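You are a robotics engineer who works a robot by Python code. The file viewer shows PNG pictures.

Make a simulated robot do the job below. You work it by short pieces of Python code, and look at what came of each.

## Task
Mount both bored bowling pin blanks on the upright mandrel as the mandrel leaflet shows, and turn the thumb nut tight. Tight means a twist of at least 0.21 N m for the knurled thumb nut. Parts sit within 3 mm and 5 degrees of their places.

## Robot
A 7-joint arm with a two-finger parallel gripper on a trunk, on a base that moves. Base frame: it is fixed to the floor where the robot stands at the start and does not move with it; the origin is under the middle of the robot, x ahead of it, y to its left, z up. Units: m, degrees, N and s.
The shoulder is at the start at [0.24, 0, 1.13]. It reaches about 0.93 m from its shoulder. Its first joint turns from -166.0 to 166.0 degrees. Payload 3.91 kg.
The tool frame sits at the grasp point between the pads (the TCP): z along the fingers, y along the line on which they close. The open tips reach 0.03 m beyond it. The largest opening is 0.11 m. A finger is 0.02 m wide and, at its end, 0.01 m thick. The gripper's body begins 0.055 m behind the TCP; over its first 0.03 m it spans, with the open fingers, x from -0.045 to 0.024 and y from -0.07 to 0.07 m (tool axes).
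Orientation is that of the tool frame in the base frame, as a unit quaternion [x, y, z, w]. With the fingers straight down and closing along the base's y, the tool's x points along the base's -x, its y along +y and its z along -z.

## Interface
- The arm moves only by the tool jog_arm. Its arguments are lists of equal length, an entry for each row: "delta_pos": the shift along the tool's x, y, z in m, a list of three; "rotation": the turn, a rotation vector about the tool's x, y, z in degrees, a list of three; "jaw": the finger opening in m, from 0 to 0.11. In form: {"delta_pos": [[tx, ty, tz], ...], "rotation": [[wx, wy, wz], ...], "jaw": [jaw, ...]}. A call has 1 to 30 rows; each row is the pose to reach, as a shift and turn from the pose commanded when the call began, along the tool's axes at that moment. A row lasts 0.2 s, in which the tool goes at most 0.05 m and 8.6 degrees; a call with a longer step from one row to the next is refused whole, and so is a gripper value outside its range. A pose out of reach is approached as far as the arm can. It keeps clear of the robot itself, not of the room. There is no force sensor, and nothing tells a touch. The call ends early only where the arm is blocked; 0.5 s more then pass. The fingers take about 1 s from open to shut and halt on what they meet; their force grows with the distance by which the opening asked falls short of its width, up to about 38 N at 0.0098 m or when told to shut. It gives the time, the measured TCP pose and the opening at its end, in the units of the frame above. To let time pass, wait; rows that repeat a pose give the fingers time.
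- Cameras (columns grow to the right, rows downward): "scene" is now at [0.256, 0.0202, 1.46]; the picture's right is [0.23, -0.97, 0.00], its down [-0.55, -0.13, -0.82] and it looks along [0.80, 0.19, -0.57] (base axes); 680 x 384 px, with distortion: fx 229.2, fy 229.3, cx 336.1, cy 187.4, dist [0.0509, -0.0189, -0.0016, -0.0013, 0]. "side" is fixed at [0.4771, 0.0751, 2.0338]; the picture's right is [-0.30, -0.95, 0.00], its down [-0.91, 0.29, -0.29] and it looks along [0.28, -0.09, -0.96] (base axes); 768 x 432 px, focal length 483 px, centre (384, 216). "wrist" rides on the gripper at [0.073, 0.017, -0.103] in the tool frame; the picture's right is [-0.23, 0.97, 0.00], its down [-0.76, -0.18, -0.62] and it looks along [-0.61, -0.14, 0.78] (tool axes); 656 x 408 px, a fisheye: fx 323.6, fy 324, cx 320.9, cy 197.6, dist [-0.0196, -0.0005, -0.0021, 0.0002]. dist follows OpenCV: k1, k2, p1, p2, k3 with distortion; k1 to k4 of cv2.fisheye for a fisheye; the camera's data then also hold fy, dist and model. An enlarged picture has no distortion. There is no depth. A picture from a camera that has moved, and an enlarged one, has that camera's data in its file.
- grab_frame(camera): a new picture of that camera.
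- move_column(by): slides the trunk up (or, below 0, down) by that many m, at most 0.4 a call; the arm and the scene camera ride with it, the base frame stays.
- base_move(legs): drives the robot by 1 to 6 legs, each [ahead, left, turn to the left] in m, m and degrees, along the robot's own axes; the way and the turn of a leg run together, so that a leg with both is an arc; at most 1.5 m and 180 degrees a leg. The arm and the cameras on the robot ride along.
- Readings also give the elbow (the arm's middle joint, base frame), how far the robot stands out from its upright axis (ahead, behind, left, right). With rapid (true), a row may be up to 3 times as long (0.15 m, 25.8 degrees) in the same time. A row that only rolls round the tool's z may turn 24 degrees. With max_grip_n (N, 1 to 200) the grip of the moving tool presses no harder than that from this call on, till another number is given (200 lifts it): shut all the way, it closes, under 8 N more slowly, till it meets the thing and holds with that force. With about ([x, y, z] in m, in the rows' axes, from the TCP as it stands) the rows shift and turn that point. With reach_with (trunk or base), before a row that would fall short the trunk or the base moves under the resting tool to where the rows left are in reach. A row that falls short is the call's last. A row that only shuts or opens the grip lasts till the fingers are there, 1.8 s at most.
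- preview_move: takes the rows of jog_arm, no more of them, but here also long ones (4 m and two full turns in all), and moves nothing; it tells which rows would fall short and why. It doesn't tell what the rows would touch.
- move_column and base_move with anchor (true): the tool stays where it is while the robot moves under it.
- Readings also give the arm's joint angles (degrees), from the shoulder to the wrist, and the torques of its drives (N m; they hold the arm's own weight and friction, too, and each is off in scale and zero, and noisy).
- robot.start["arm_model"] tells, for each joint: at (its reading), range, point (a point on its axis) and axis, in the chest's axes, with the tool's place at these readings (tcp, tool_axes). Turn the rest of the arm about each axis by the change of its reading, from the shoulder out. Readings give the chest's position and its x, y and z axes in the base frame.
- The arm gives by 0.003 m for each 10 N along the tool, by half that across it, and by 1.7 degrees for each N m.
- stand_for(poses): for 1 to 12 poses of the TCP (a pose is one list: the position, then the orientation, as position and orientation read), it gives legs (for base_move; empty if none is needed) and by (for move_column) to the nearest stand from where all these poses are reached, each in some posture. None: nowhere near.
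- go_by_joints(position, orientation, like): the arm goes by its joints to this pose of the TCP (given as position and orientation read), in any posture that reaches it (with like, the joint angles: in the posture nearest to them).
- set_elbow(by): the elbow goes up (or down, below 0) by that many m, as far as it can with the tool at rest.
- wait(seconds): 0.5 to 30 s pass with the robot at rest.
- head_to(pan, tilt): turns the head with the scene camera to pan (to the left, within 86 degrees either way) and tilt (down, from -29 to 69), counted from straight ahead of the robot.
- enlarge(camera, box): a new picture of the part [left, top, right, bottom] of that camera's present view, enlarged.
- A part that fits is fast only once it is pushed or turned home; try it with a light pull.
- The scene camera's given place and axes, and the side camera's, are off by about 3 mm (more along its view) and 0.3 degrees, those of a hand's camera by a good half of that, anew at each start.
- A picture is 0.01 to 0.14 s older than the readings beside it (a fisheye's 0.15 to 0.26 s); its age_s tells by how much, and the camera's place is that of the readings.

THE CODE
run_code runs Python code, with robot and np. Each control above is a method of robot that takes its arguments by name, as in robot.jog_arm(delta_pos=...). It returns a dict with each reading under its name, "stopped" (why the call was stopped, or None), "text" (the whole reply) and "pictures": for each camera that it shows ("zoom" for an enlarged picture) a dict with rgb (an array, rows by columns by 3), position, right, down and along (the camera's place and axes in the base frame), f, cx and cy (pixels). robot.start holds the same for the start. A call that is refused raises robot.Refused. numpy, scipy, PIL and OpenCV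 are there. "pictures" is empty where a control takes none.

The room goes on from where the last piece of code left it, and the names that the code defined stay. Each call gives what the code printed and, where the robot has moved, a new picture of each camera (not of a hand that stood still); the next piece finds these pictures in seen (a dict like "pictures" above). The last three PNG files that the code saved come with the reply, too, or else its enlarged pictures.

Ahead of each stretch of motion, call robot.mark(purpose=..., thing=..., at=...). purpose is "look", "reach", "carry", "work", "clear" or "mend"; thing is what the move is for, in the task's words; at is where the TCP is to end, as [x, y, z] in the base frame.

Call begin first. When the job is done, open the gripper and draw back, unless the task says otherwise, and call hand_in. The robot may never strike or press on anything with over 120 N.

Request:
begin()

```text
The code runs in /workdir/runs/start0.
clock: 0.0
position: [0.4335, 0.2367, 1.1561]
orientation: [0.0, 1.0, 0.0, 0.0]
finger_gap: 0.1098
joint angles: [-112.3, 96.5, 51.4, 127.2, 59.1, 115.2, 155.8]
joint torques: [0.5, 12.46, -6.26, -3.0, 0.03, 0.02, -0.08]
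elbow: [0.1296, 0.3392, 1.1929]
trunk travel left (down, up): [-0.645, 0.037]
robot x, y, heading: [-0.0005, -0.0009, -0.1]
stands out: [0.482, 0.34, 0.412, 0.34]
chest position: [0.1398, 0.0002, 1.1301]
chest axes: [[1.0, 0.0, 0.0], [0.0, 1.0, 0.0], [0.0, 0.0, 1.0]]
head pan, tilt: [13.2, 34.4]
at 0 s; pictures: scene, wrist, side
```

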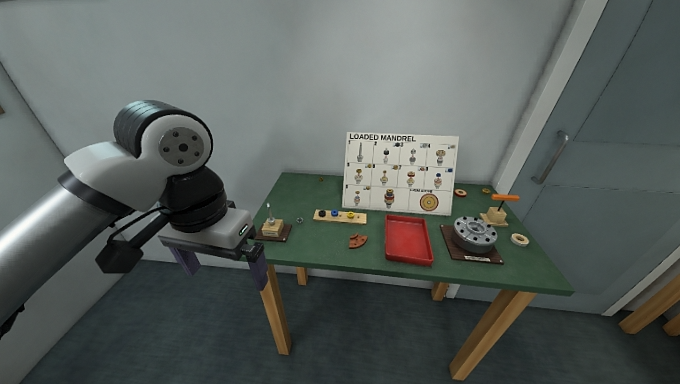

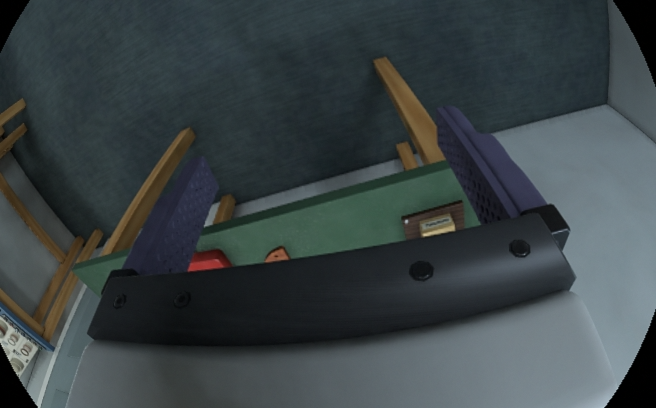

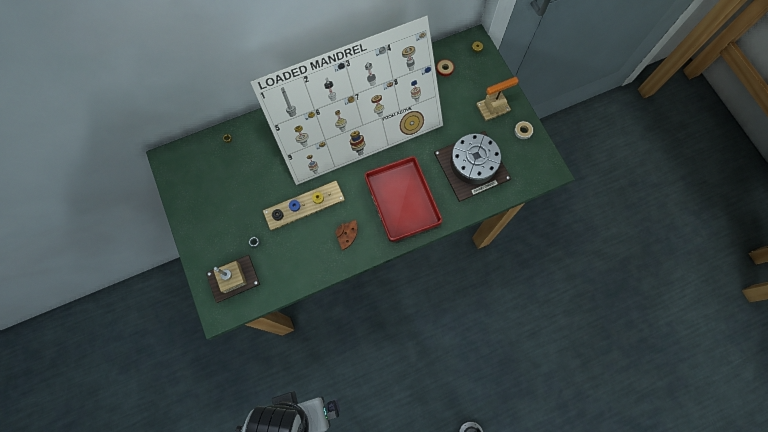

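```python
from PIL import Image
import json
print({k:(v if k!='pictures' else None) for k,v in robot.start.items()})
def zoom(cam, box, name):
    r = robot.enlarge(camera=cam, box=box)
    p = r['pictures']['zoom']
    Image.fromarray(p['rgb']).save(name)
    print(name, p['rgb'].shape, {k:v for k,v in p.items() if k!='rgb'})
    return p
z1=zoom('scene',[338,125,468,220],'a.png')
z2=zoom('side',[245,10,450,190],'b.png')
```

```text
{'stopped': None, 'text': 'clock: 0.0\nposition: [0.4335, 0.2367, 1.1561]\norientation: [0.0, 1.0, 0.0, 0.0]\nfinger_gap: 0.1098\njoint angles: [-112.3, 96.5, 51.4, 127.2, 59.1, 115.2, 155.8]\njoint torques: [0.5, 12.46, -6.26, -3.0, 0.03, 0.02, -0.08]\nelbow: [0.1296, 0.3392, 1.1929]\ntrunk travel left (down, up): [-0.645, 0.037]\nrobot x, y, heading: [-0.0005, -0.0009, -0.1]\nstands out: [0.482, 0.34, 0.412, 0.34]\nchest position: [0.1398, 0.0002, 1.1301]\nchest axes: [[1.0, 0.0, 0.0], [0.0, 1.0, 0.0], [0.0, 0.0, 1.0]]\nhead pan, tilt: [13.2, 34.4]', 'clock': 0.0, 'position': [0.4335, 0.2367, 1.1561], 'orientation': [0.0, 1.0, 0.0, 0.0], 'finger_gap': 0.1098, 'joint angles': [-112.3, 96.5, 51.4, 127.2, 59.1, 115.2, 155.8], 'joint torques': [0.5, 12.46, -6.26, -3.0, 0.03, 0.02, -0.08], 'elbow': [0.1296, 0.3392, 1.1929], 'trunk travel left (down, up)': [-0.645, 0.037], 'robot x, y, heading': [-0.0005, -0.0009, -0.1], 'stands out': [0.482, 0.34, 0.412, 0.34], 'chest position': [0.1398, 0.0002, 1.1301], 'chest axes': [[1.0, 0.0, 0.0], [0.0, 1.0, 0.0], [0.0, 0.0, 1.0]], 'head pan, tilt': [13.2, 34.4], 'pictures': None, 'arm_model': {'at': [-112.27, 96.48, 51.43, 127.15, 59.15, 115.16, 155.79], 'range': [[-164.0, 164.0], [-66.0, 124.0], [-147.0, 147.0], [2.0, 147.0], [-164.0, 164.0], [-115.0, 115.0], [-172.0, 172.0]], 'point': [[0.1, 0.0, 0.1],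 [0.1, 0.0, 0.0], [0.0593, 0.0993, 0.0122], [-0.0091, 0.3392, 0.0625], [0.0914, 0.3272, 0.1279], [0.2934, 0.2364, 0.2321], [0.2934, 0.2364, 0.1621]], 'axis': [[0.0, 0.0, -1.0], [0.9254, 0.379, 0.0], [-0.3766, 0.9195, 0.1129], [0.5435, 0.318, -0.7769], [0.8254, -0.3711, 0.4255], [0.41, 0.9121, 0.0001], [0.0004, -0.0001, -1.0]], 'slides': [False, False, False, False, False, False, False], 'tcp': [0.2935, 0.2364, 0.0271], 'tool_axes': [[-1.0, -0.0001, -0.0004], [-0.0001, 1.0, -0.0001], [0.0004, -0.0001, -1.0]]}}
a.png (385, 680, 3) {'position': array([0.256 , 0.0202, 1.46  ]), 'right': array([ 0.2292, -0.9734,  0.    ]), 'down': array([-0.5502, -0.1295, -0.8249]), 'along': array([ 0.803 ,  0.1891, -0.5652]), 'f': 931.7, 'cx': 71.2, 'cy': 252.3, 'age_s': 0.031}
b.png (432, 768, 3) {'position': array([0.4771, 0.0751, 2.0338]), 'right': array([-0.3019, -0.9533,  0.    ]), 'down': array([-0.9118,  0.2888, -0.2919]), 'along': array([ 0.2782, -0.0881, -0.9565]), 'f': 1159.7, 'cx': 471.6, 'cy': 494.4, 'age_s': 0.06}
at 0 s; pictures: a.png, b.png
```

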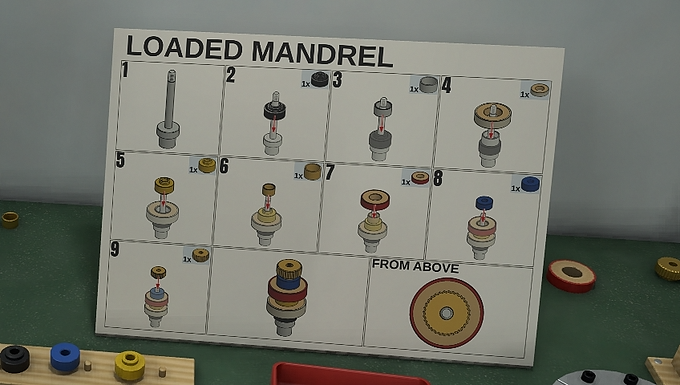

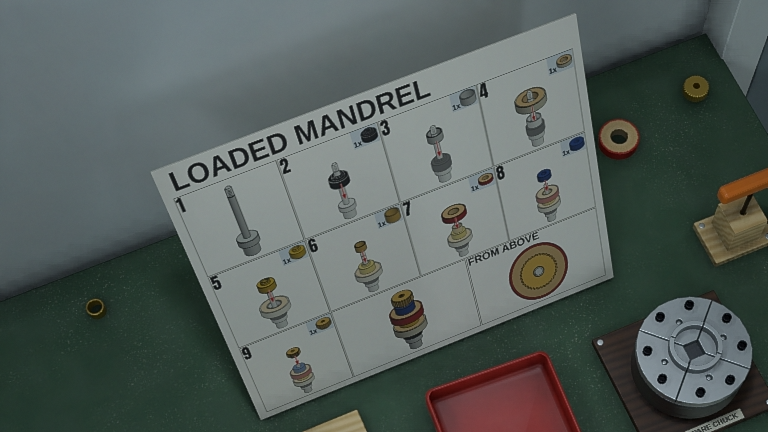

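```python
def zoom(cam, box, name, up=1):
    r = robot.enlarge(camera=cam, box=box)
    p = r['pictures']['zoom']
    im=Image.fromarray(p['rgb'])
    if up!=1: im=im.resize((int(im.width*up),int(im.height*up)),Image.LANCZOS)
    if name: im.save(name)
    #print(name, p['rgb'].shape, {k:v for k,v in p.items() if k!='rgb'})
    return p
zoom('scene',[345,138,405,172],'a.png',2)
zoom('scene',[398,138,460,174],'b.png',2)
zoom('scene',[343,161,405,195],'c.png',2)
```

```text
at 0 s; pictures: a.png, b.png, c.png
```

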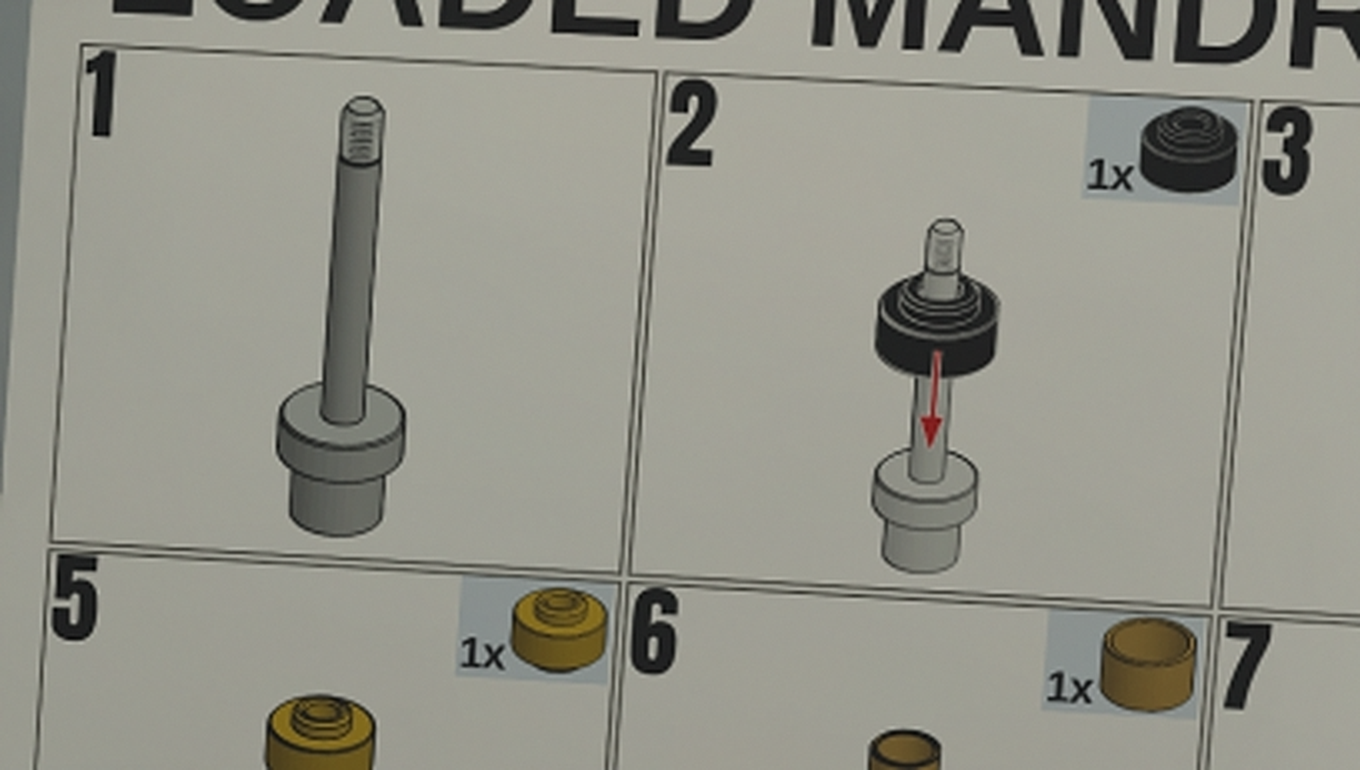

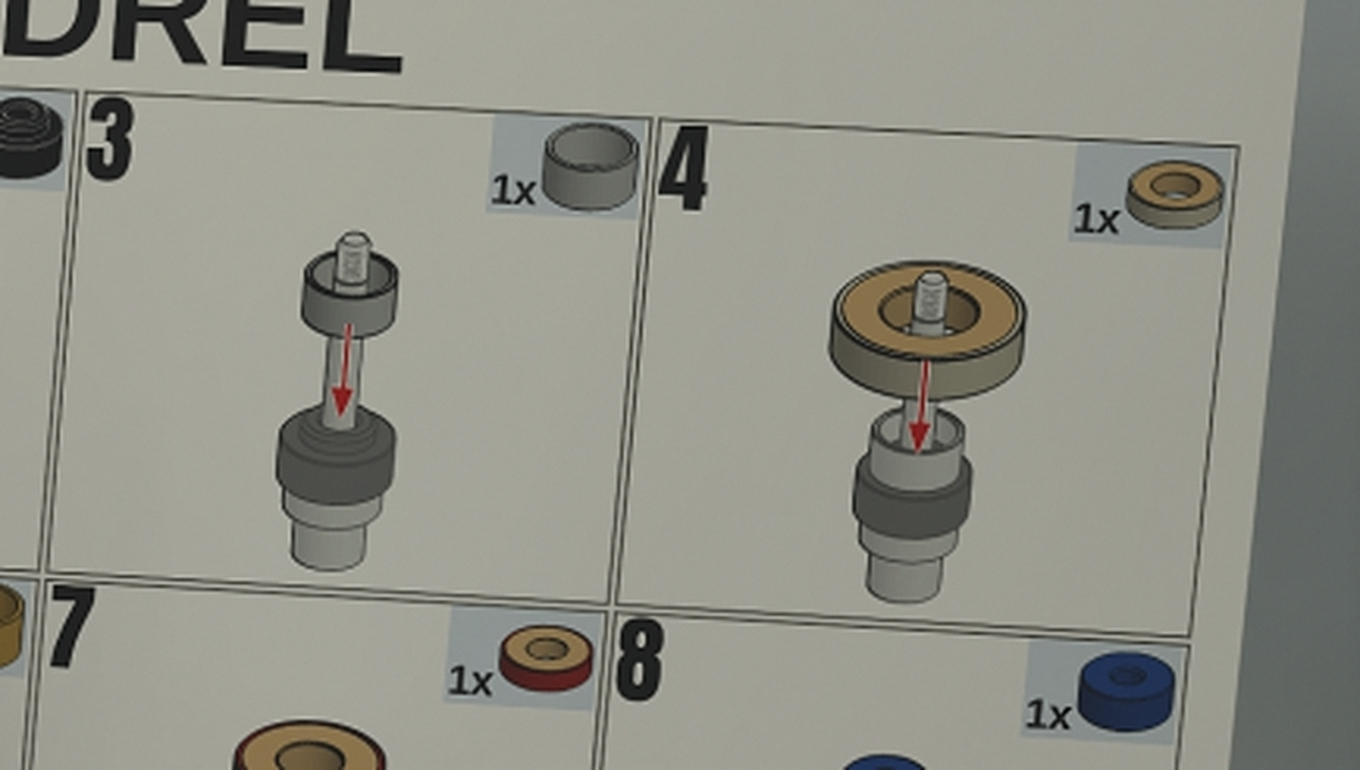

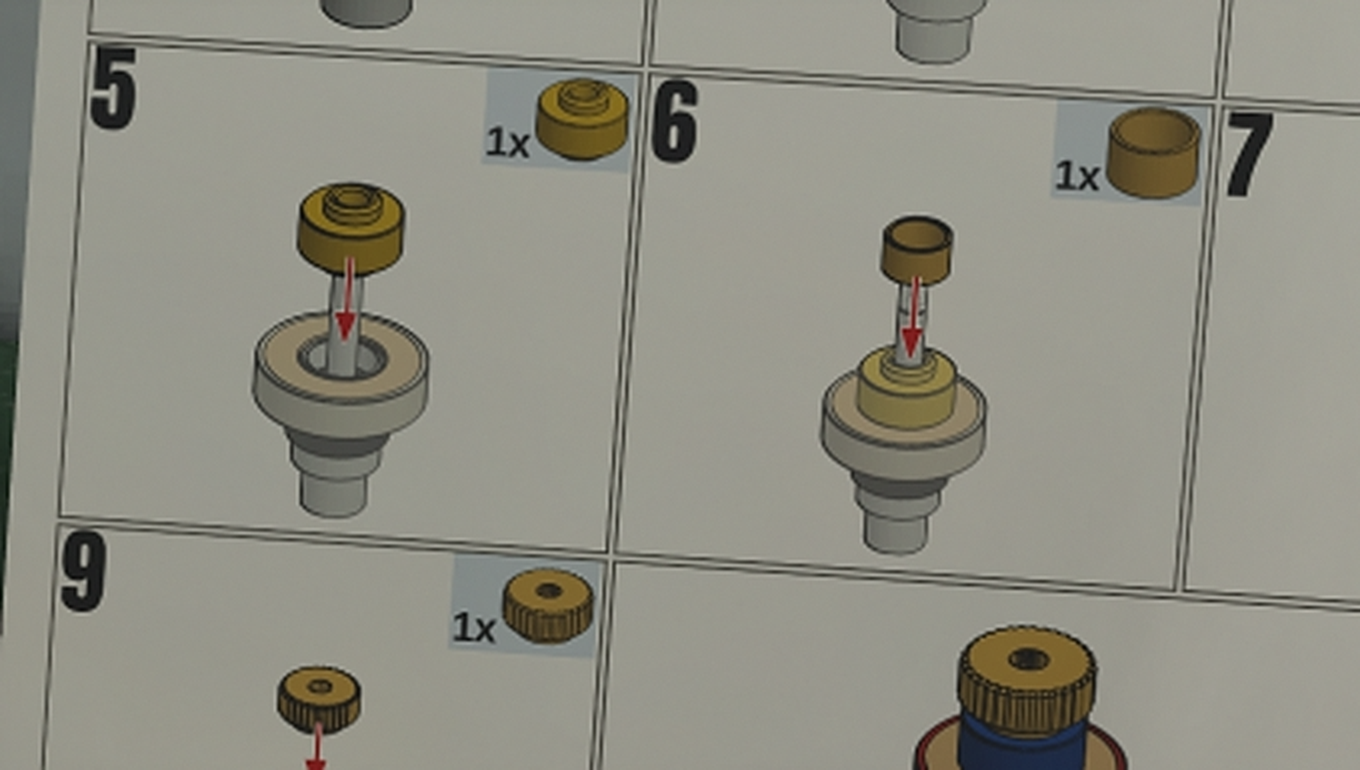

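```python
zoom('scene',[398,161,460,195],'a.png',2)
zoom('scene',[343,182,405,216],'b.png',2)
zoom('side',[290,105,440,180],'c.png',2)
```

```text
at 0 s; pictures: a.png, b.png, c.png
```

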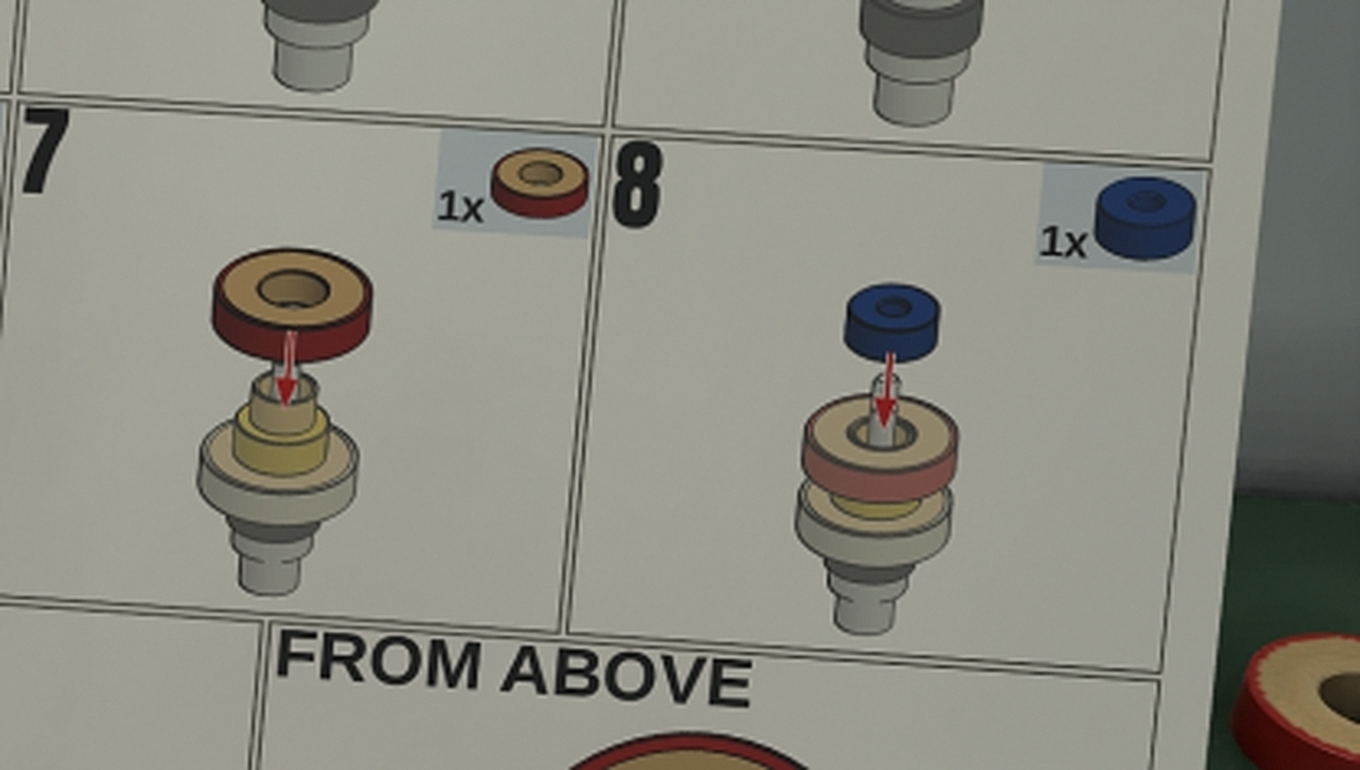

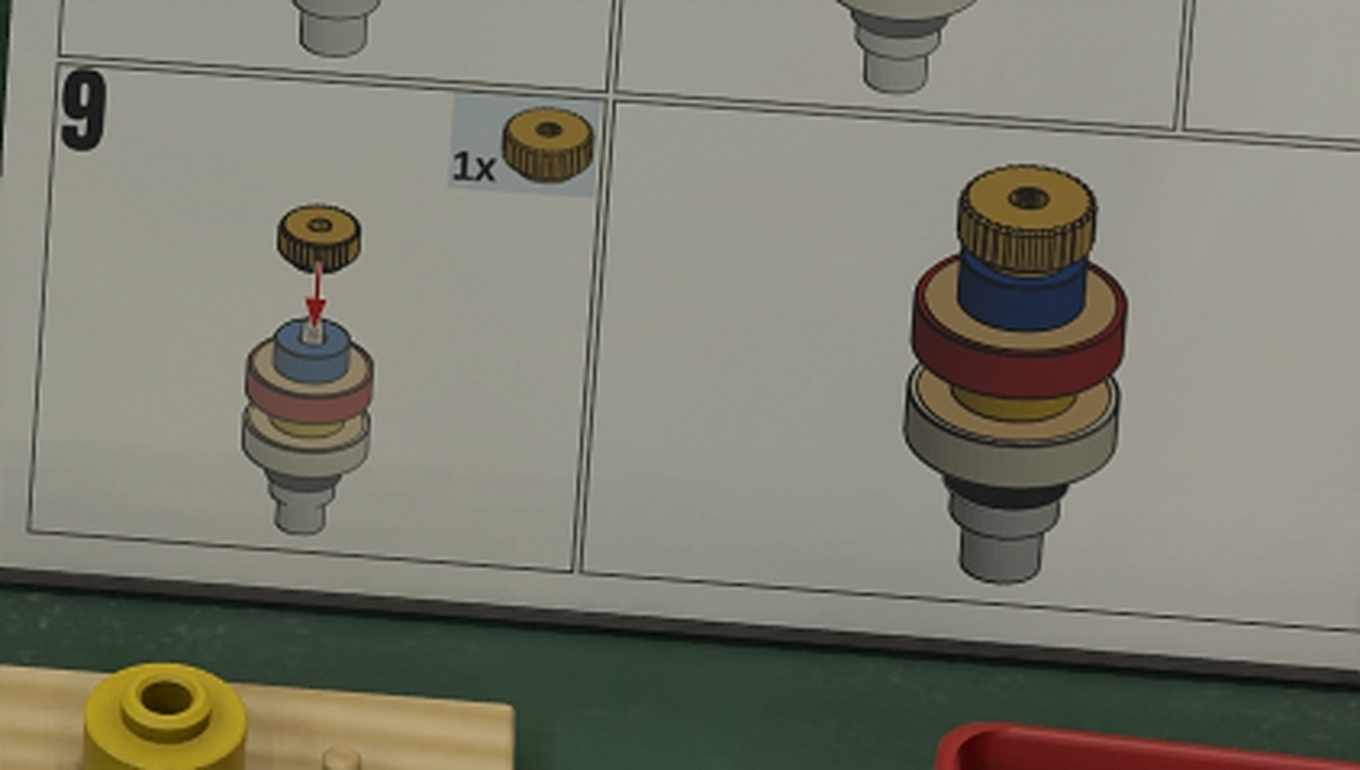

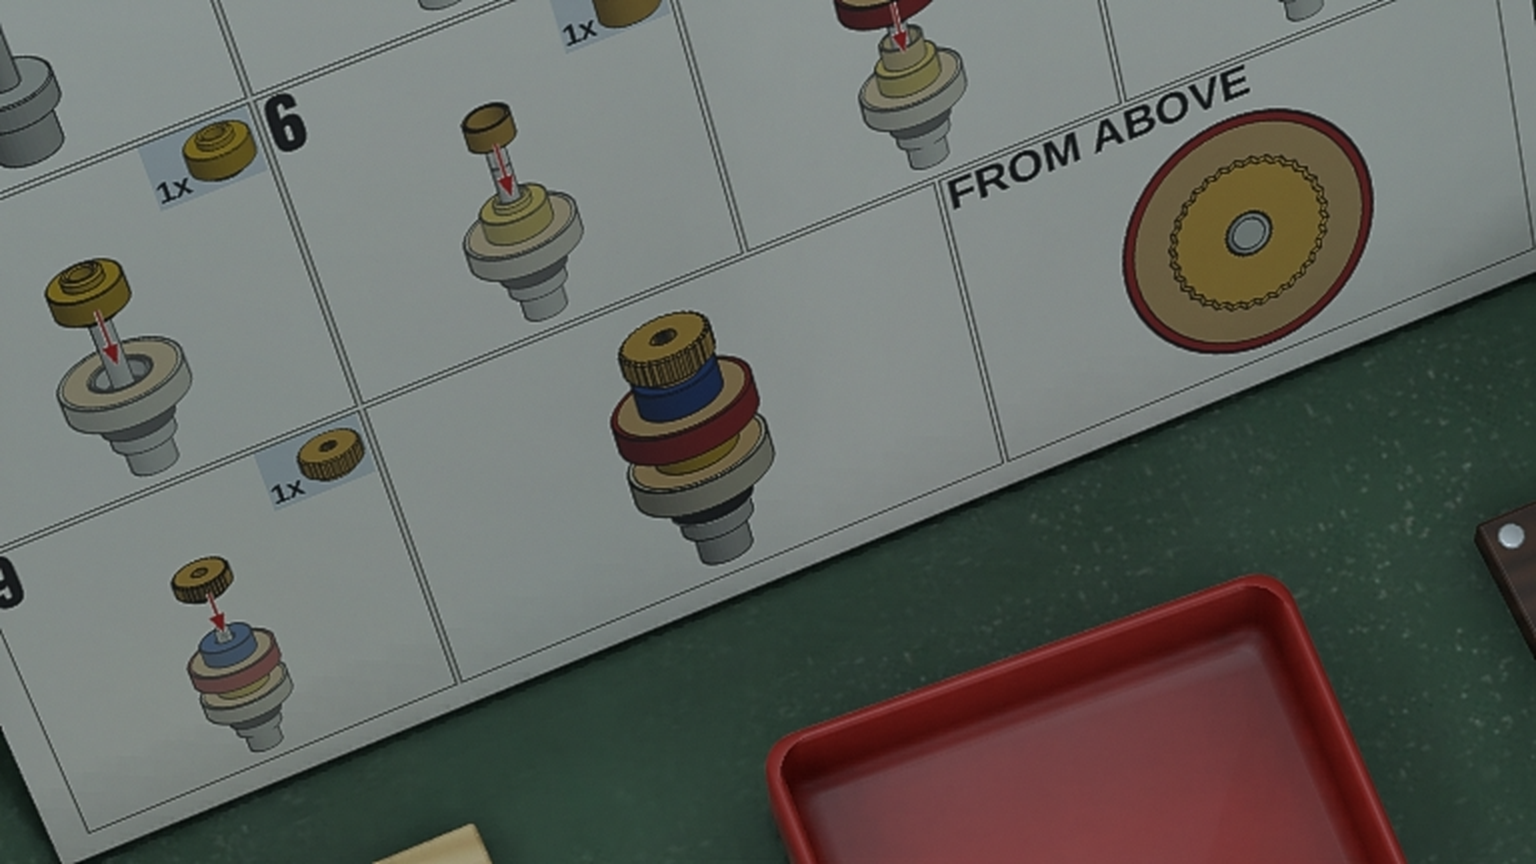

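```python
zoom('scene',[252,195,372,255],'a.png',2)
zoom('side',[195,175,365,310],'b.png',2)
zoom('scene',[440,175,560,265],'c.png',2)
```

```text
at 0 s; pictures: a.png, b.png, c.png
```

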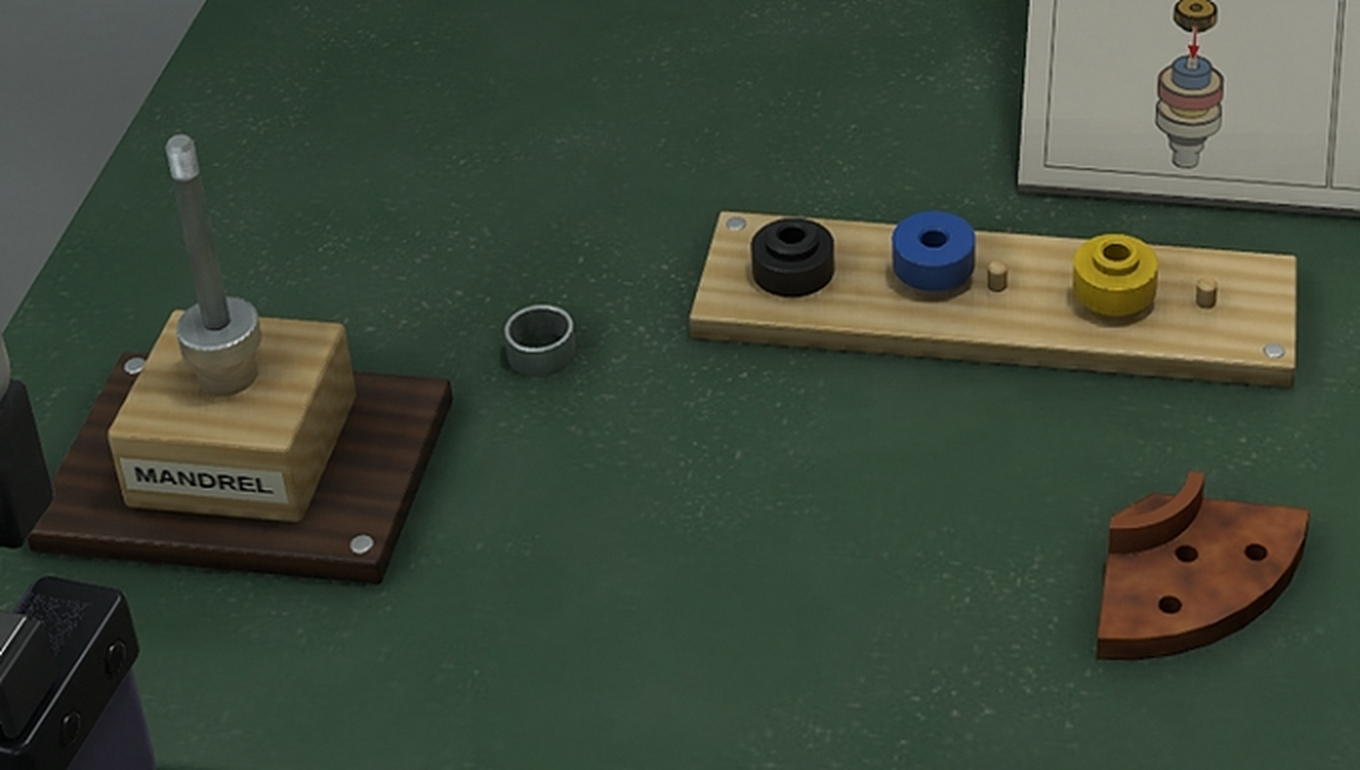

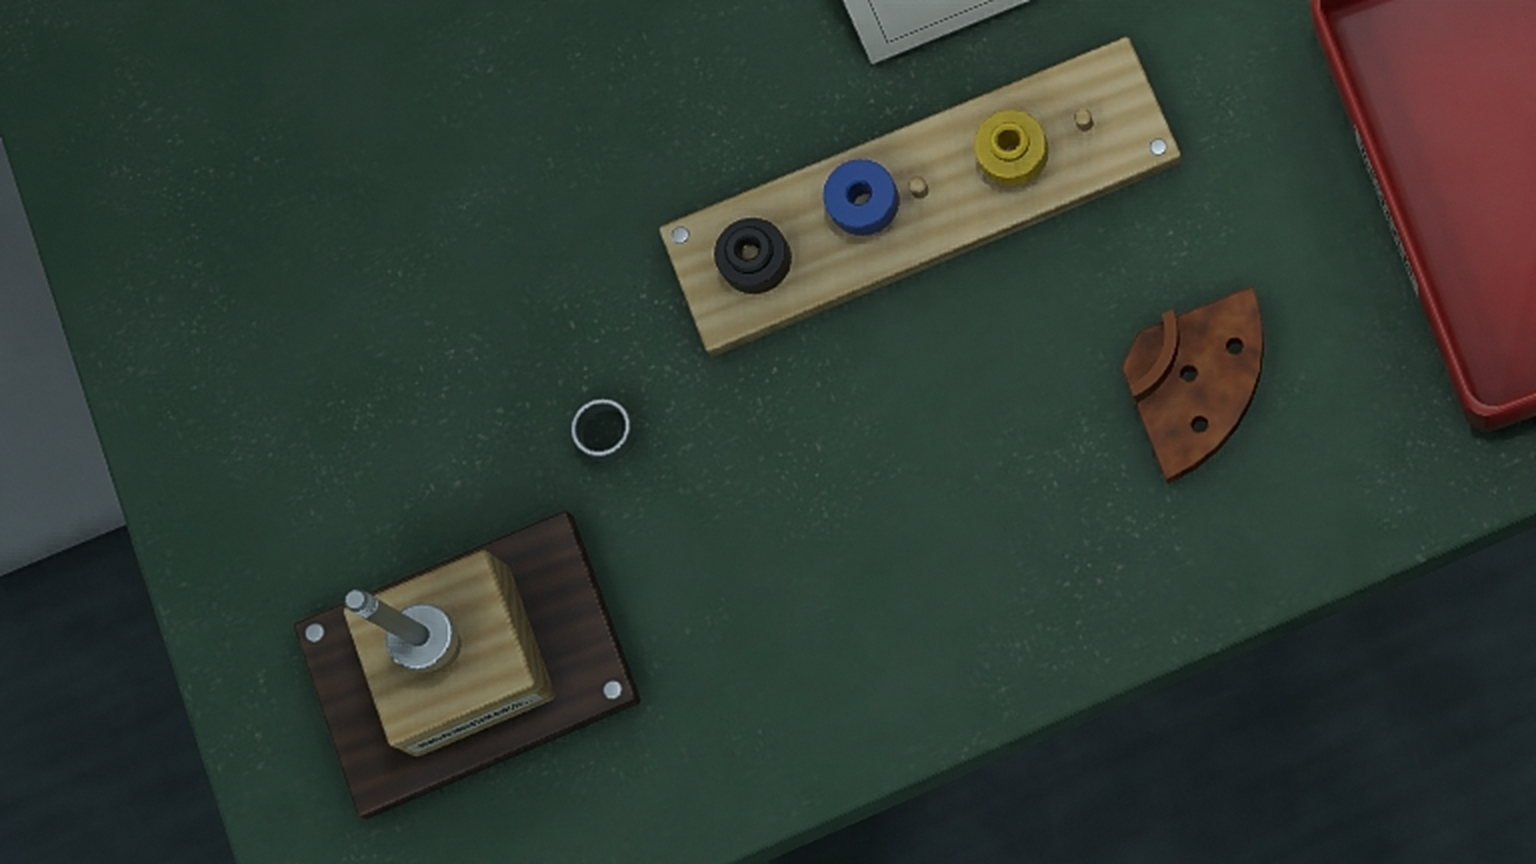

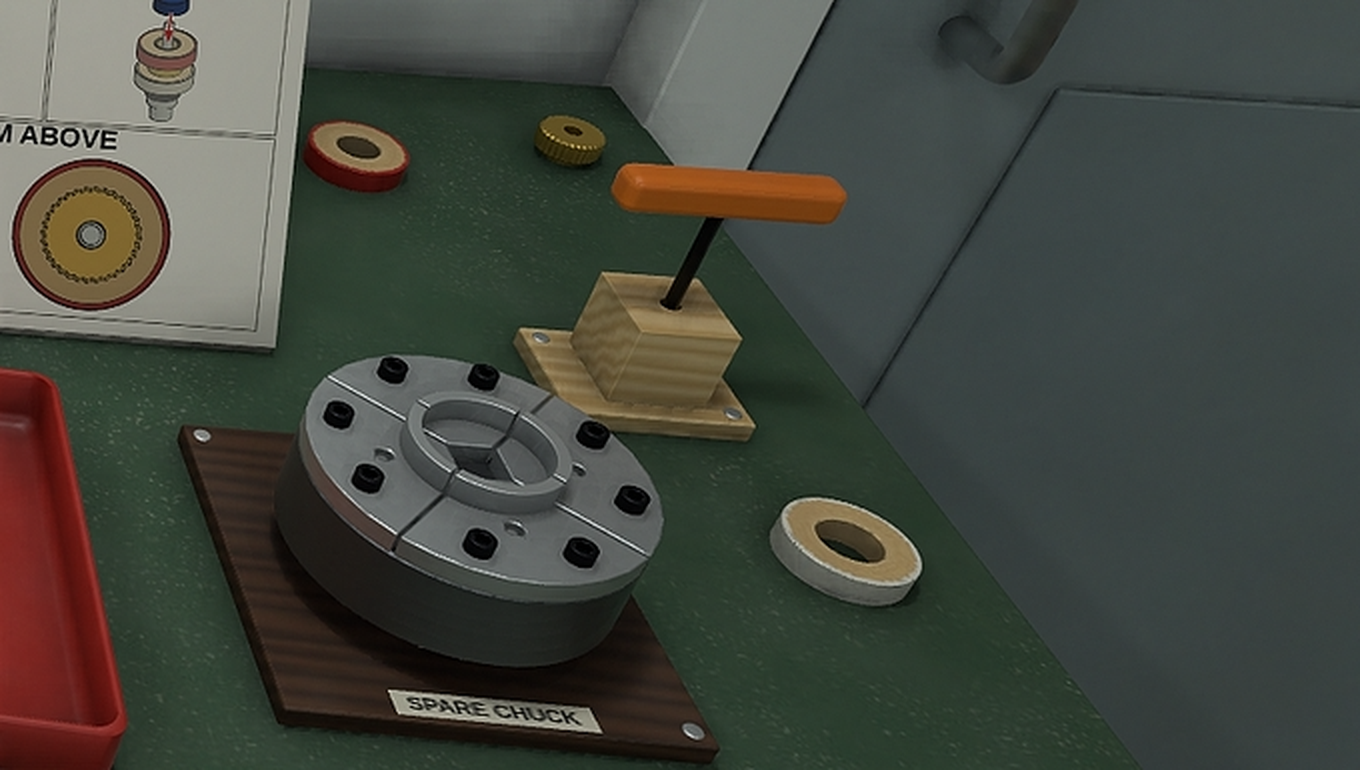

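```python
import cv2
from PIL import ImageDraw
from scipy.spatial.transform import Rotation as Rot, Slerp
from scipy.optimize import least_squares
def zc(cam,u,v,k=6):
    W,H={'scene':(680,384),'side':(768,432),'wrist':(656,408)}[cam]
    w,h=W/k,H/k
    l=min(max(u-w/2,0),W-w); t=min(max(v-h/2,0),H-h)
    return robot.enlarge(camera=cam, box=[l,t,l+w,t+h])['pictures']['zoom']
def ray(p,u,v):
    d=np.array(p['along'])+np.array(p['right'])*(u-p['cx'])/p['f']+np.array(p['down'])*(v-p['cy'])/p['f']
    return np.array(p['position']),d/np.linalg.norm(d)
def proj(p,X):
    X=np.atleast_2d(X)-np.array(p['position'])
    z=X@np.array(p['along'])
    return np.c_[p['cx']+p['f']*(X@np.array(p['right']))/z, p['cy']+p['f']*(X@np.array(p['down']))/z]
def tri(obs):
    A=np.zeros((3,3));b=np.zeros(3)
    for p,u,v in obs:
        o,d=ray(p,u,v); M=np.eye(3)-np.outer(d,d); A+=M; b+=M@o
    X=np.linalg.solve(A,b)
    return X,[float(np.linalg.norm(np.cross(X-ray(p,u,v)[0],ray(p,u,v)[1]))) for p,u,v in obs]
def onz(p,u,v,z):
    o,d=ray(p,u,v); return o+d*(z-o[2])/d[2]
def crop(p,c,hw,k,hh=None,grid=True,overlay=None,gamma=1.0):
    hh=hh or hw
    u0,v0=int(round(c[0]-hw)),int(round(c[1]-hh))
    rgb=p['rgb']
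    if gamma!=1: rgb=(255*(rgb/255.)**gamma).astype(np.uint8)
    im=Image.fromarray(rgb).crop((u0,v0,u0+2*hw,v0+2*hh)).resize((2*hw*k,2*hh*k),Image.BICUBIC)
    d=ImageDraw.Draw(im)
    if grid:
        st=10 if hw<=60 else 20 if hw<150 else 50
        for u in range((u0//st+1)*st,u0+2*hw,st):
            x=(u-u0+.5)*k; d.line([x,0,x,6],fill=(255,255,0)); d.text((x+1,6),str(u),fill=(255,255,0))
        for v in range((v0//st+1)*st,v0+2*hh,st):
            y=(v-v0+.5)*k; d.line([0,y,6,y],fill=(255,255,0)); d.text((7,y-5),str(v),fill=(255,255,0))
    if overlay is not None:
        for pts,col in overlay:
            for q in np.atleast_2d(pts):
                x,y=(q[0]-u0+.5)*k,(q[1]-v0+.5)*k
                d.ellipse([x-1,y-1,x+1,y+1],fill=col)
    return im
def sheet(ims,name,cols=3):
    w=max(i.width for i in ims);h=max(i.height for i in ims)
    rows=(len(ims)+cols-1)//cols
    S=Image.new('RGB',(w*min(cols,len(ims)),h*rows))
    for i,im in enumerate(ims): S.paste(im,((i%cols)*w,(i//cols)*h))
    S.save(name)
items={'mand':((271,220),(223,272)),'steel':((299.5,220),(254,241.5)),'black':((322,213),(277.5,214.5)),'blue':((334.5,213),(294.5,205.5)),'yellow':((350.5,215),(318,198)),
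'brass':((321.5,179),(227,138)),'red':((460.5,192.5),(445,67.5)),'nut':((486,190.5),(477.5,46.5)),'white':((520,240),(524,130))}
Z0={}
for n,(a,b) in items.items():
    Z0[n]=(zc('scene',*a),zc('side',*b))
ims=[crop(Z0[n][0],(340,192),60,4) for n in items]
sheet(ims,'a.png')
ims=[crop(Z0[n][1],(384,216),60,4) for n in items]
sheet(ims,'b.png')
for n in items: print(n,[(round(p['f'],1),p['cx'],p['cy'],p['rgb'].shape) for p in Z0[n]])
```

```text
mand [(1383.5, 727.5, -3.8, (385, 680, 3)), (2899.2, 1350.0, -120.0, (432, 768, 3))]
steel [(1383.5, 558.1, -3.8, (385, 680, 3)), (2899.2, 1164.0, 63.0, (432, 768, 3))]
black [(1380.8, 423.8, 38.6, (385, 680, 3)), (2899.2, 1023.0, 225.0, (432, 768, 3))]
blue [(1378.8, 349.1, 38.9, (385, 680, 3)), (2899.2, 921.0, 279.0, (432, 768, 3))]
yellow [(1379.8, 253.7, 26.6, (385, 680, 3)), (2899.2, 780.0, 324.0, (432, 768, 3))]
brass [(1379.8, 426.6, 242.6, (385, 680, 3)), (2899.2, 1326.0, 684.0, (432, 768, 3))]
red [(1385.3, -400.2, 161.3, (385, 680, 3)), (2899.2, 18.0, 1107.0, (432, 768, 3))]
nut [(1389.2, -551.3, 173.4, (385, 680, 3)), (2899.2, -177.0, 1233.0, (432, 768, 3))]
white [(1400.8, -757.9, -124.6, (385, 680, 3)), (2899.2, -456.0, 732.0, (432, 768, 3))]
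at 0 s; pictures: a.png, b.png
```

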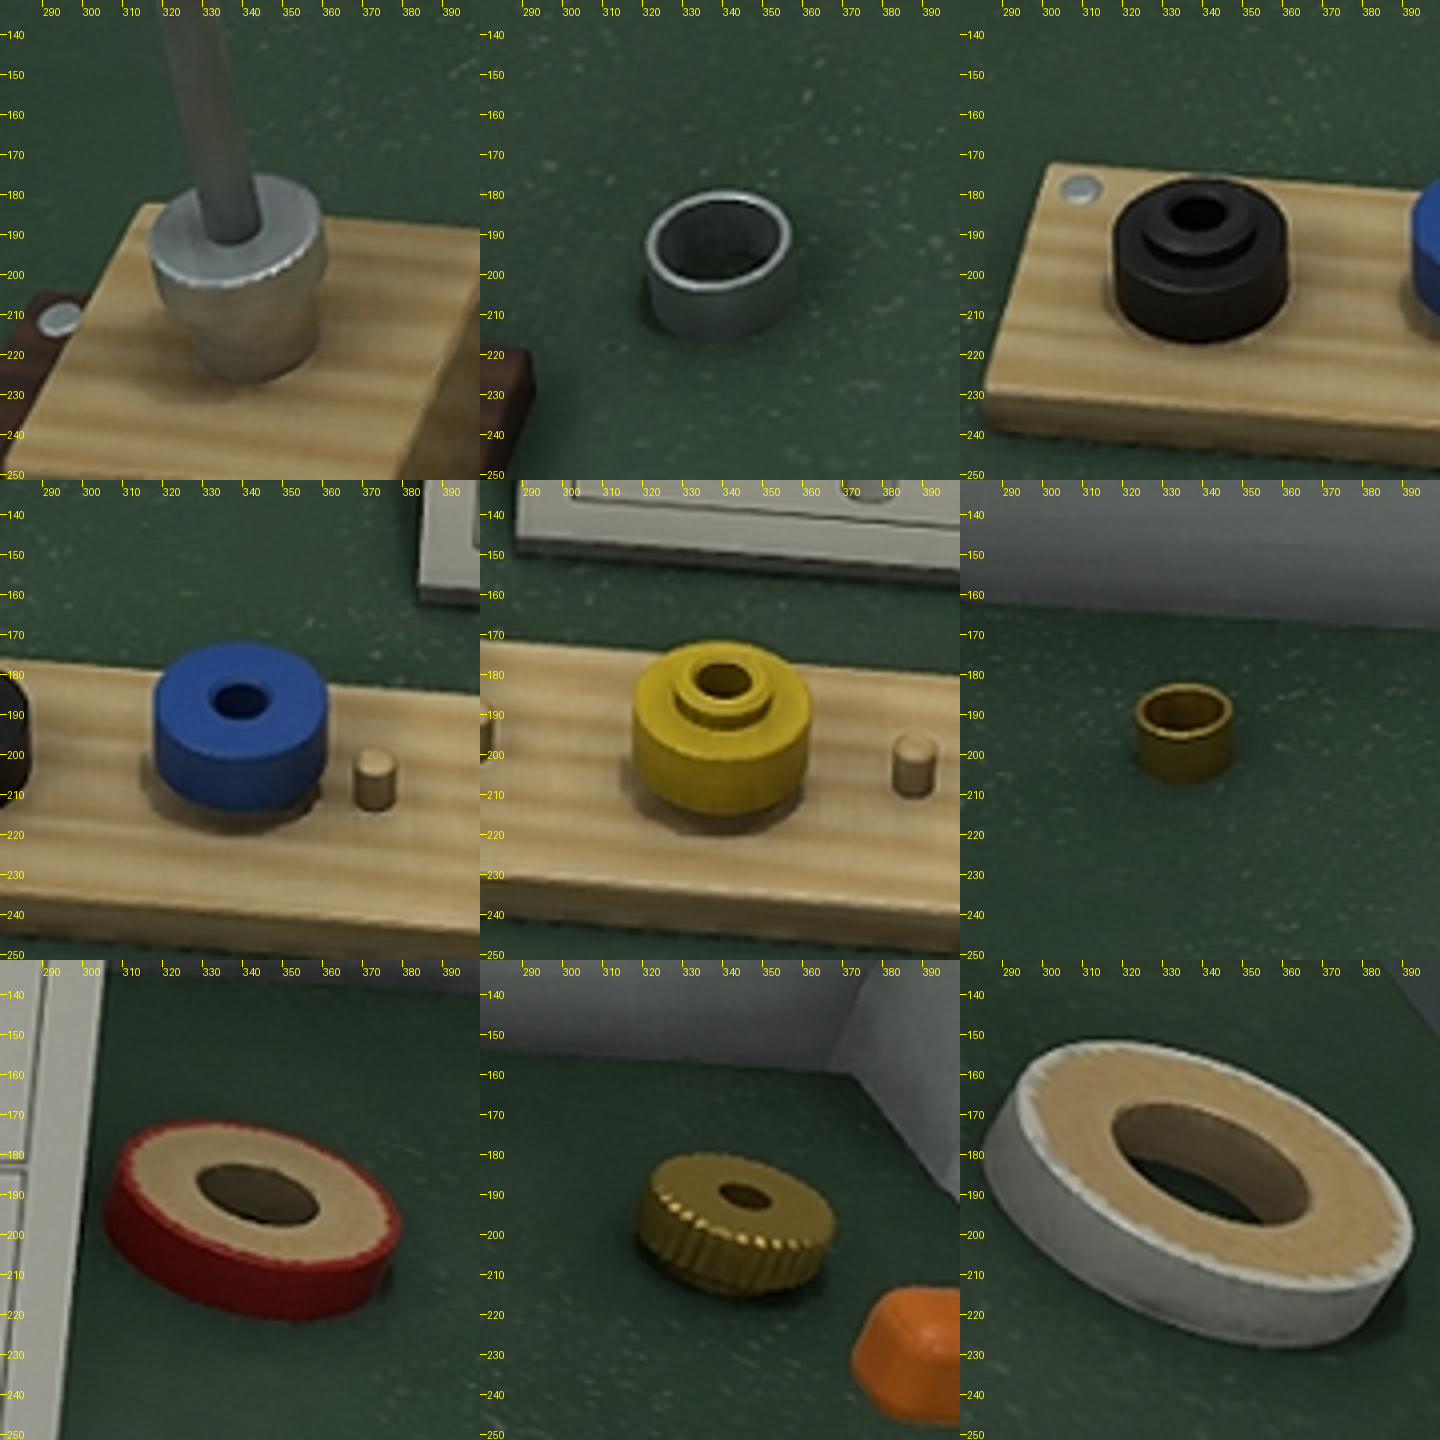

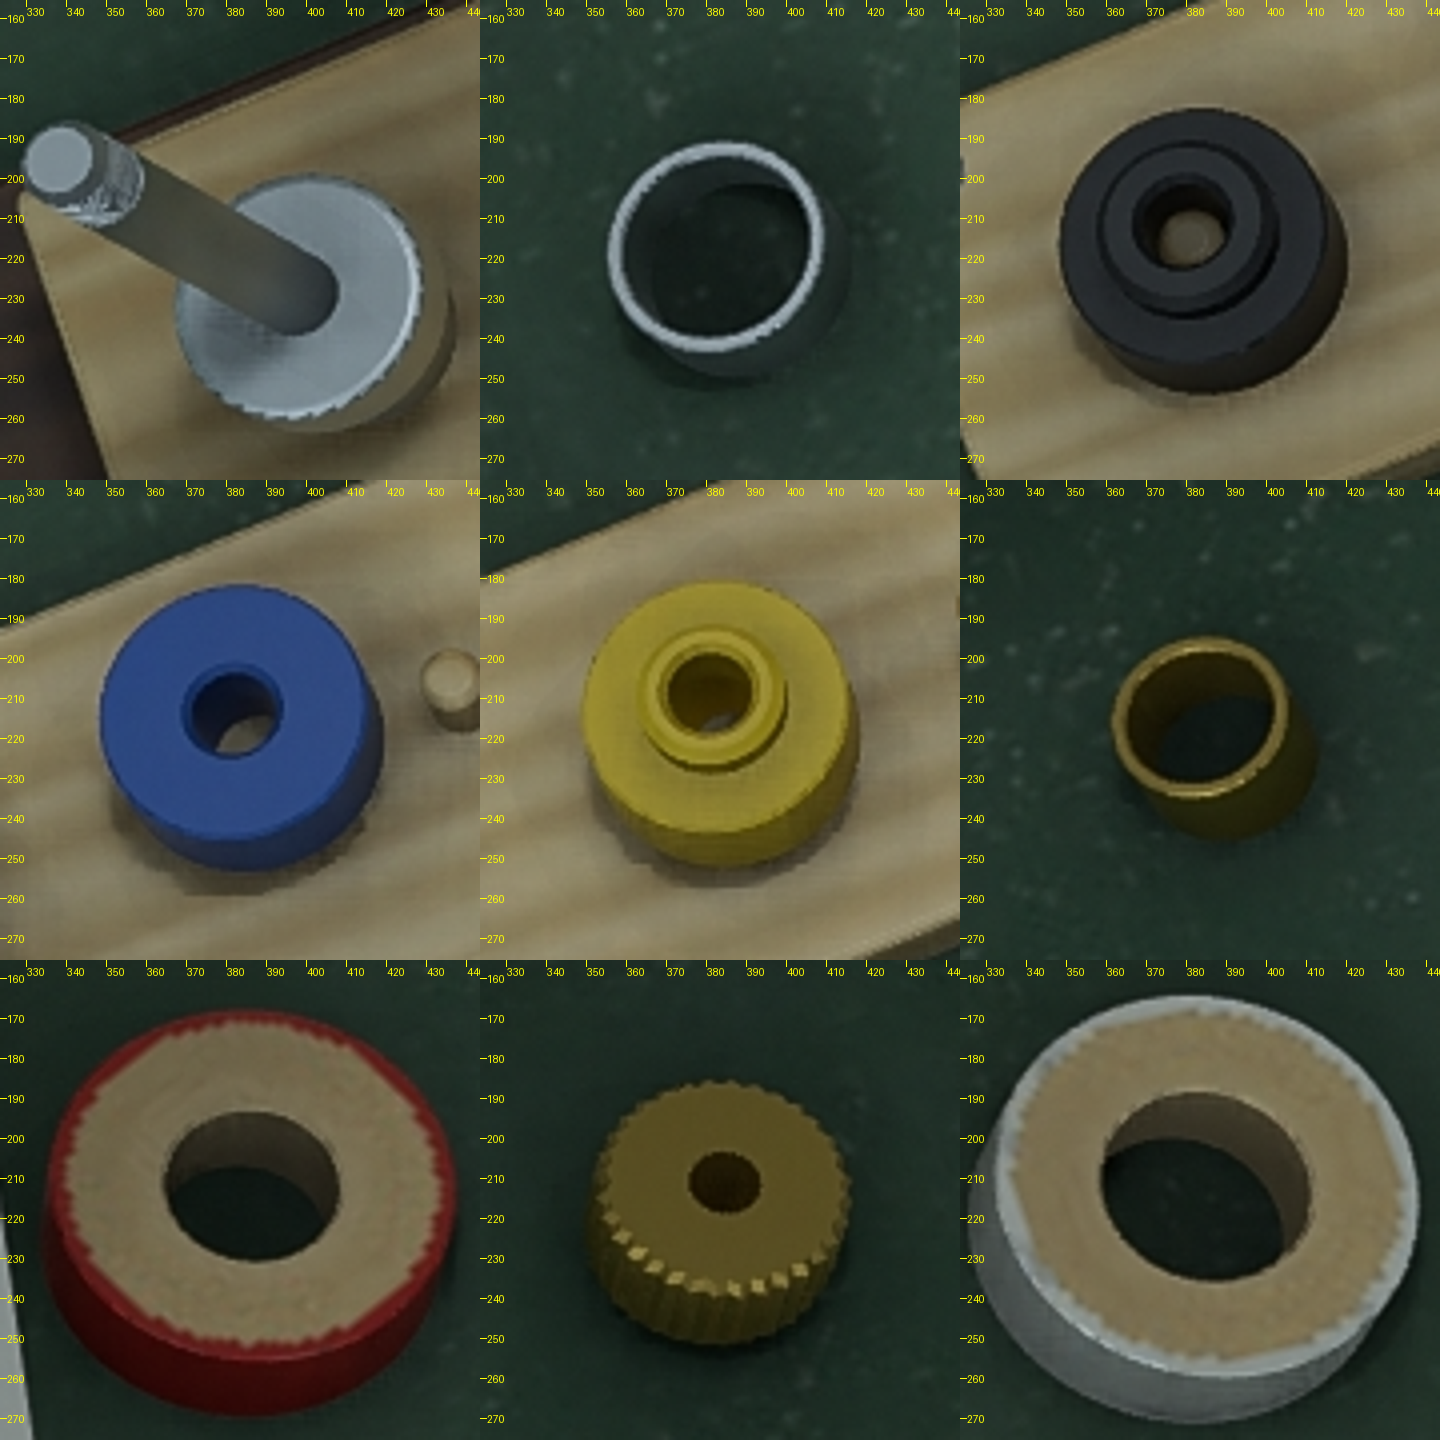

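```python
obs={'mand':((339,189.3),(398.8,230)),'steel':((339.6,192.1),(383,217.6)),'black':((339.3,185.3),(379.8,212.5)),'blue':((340.1,187),(382.3,214)),
'yellow':((340.8,182),(381.5,209.3)),'brass':((335.9,189.8),(384,215.3)),'red':((344.5,190.8),(387,212.5)),'nut':((346.3,191),(385,211.5)),'white':((342.8,183),(385.5,212.5))}
T0={}
for n,(a,b) in obs.items():
    X,e=tri([(Z0[n][0],*a),(Z0[n][1],*b)]); T0[n]=X
    print(n,X.round(4),np.round(e,4), 'mm/px', [round(1000*((X-p['position'])@p['along'])/p['f'],3) for p in Z0[n]])
sheet([crop(Z0['mand'][0],(330,175),120,4),crop(Z0['mand'][1],(410,235),120,4)],'a.png')
zoom('side',[400,10,590,210],'b.png',2)
zoom('side',[130,10,470,350],'c.png',2)
```

```text
mand [0.7742 0.366  0.928 ] [0.0017 0.0017] mm/px [np.float64(0.565), np.float64(0.384)]
steel [0.8467 0.2963 0.8758] [0.002 0.002] mm/px [np.float64(0.619), np.float64(0.411)]
black [0.8946 0.2234 0.8898] [0.0021 0.0021] mm/px [np.float64(0.633), np.float64(0.413)]
blue [0.9037 0.1765 0.89  ] [0.002 0.002] mm/px [np.float64(0.632), np.float64(0.415)]
yellow [0.9056 0.1152 0.8945] [0.0022 0.0022] mm/px [np.float64(0.623), np.float64(0.416)]
brass [1.1438 0.3006 0.8748] [0.0026 0.0026] mm/px [np.float64(0.795), np.float64(0.439)]
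red [ 1.1745 -0.3212  0.8748] [0.0029 0.0029] mm/px [np.float64(0.725), np.float64(0.461)]
nut [ 1.2096 -0.4288  0.8787] [0.0029 0.0029] mm/px [np.float64(0.727), np.float64(0.467)]
white [ 0.9315 -0.4561  0.8751] [0.0026 0.0026] mm/px [np.float64(0.559), np.float64(0.442)]
at 0 s; pictures: a.png, b.png, c.png
```

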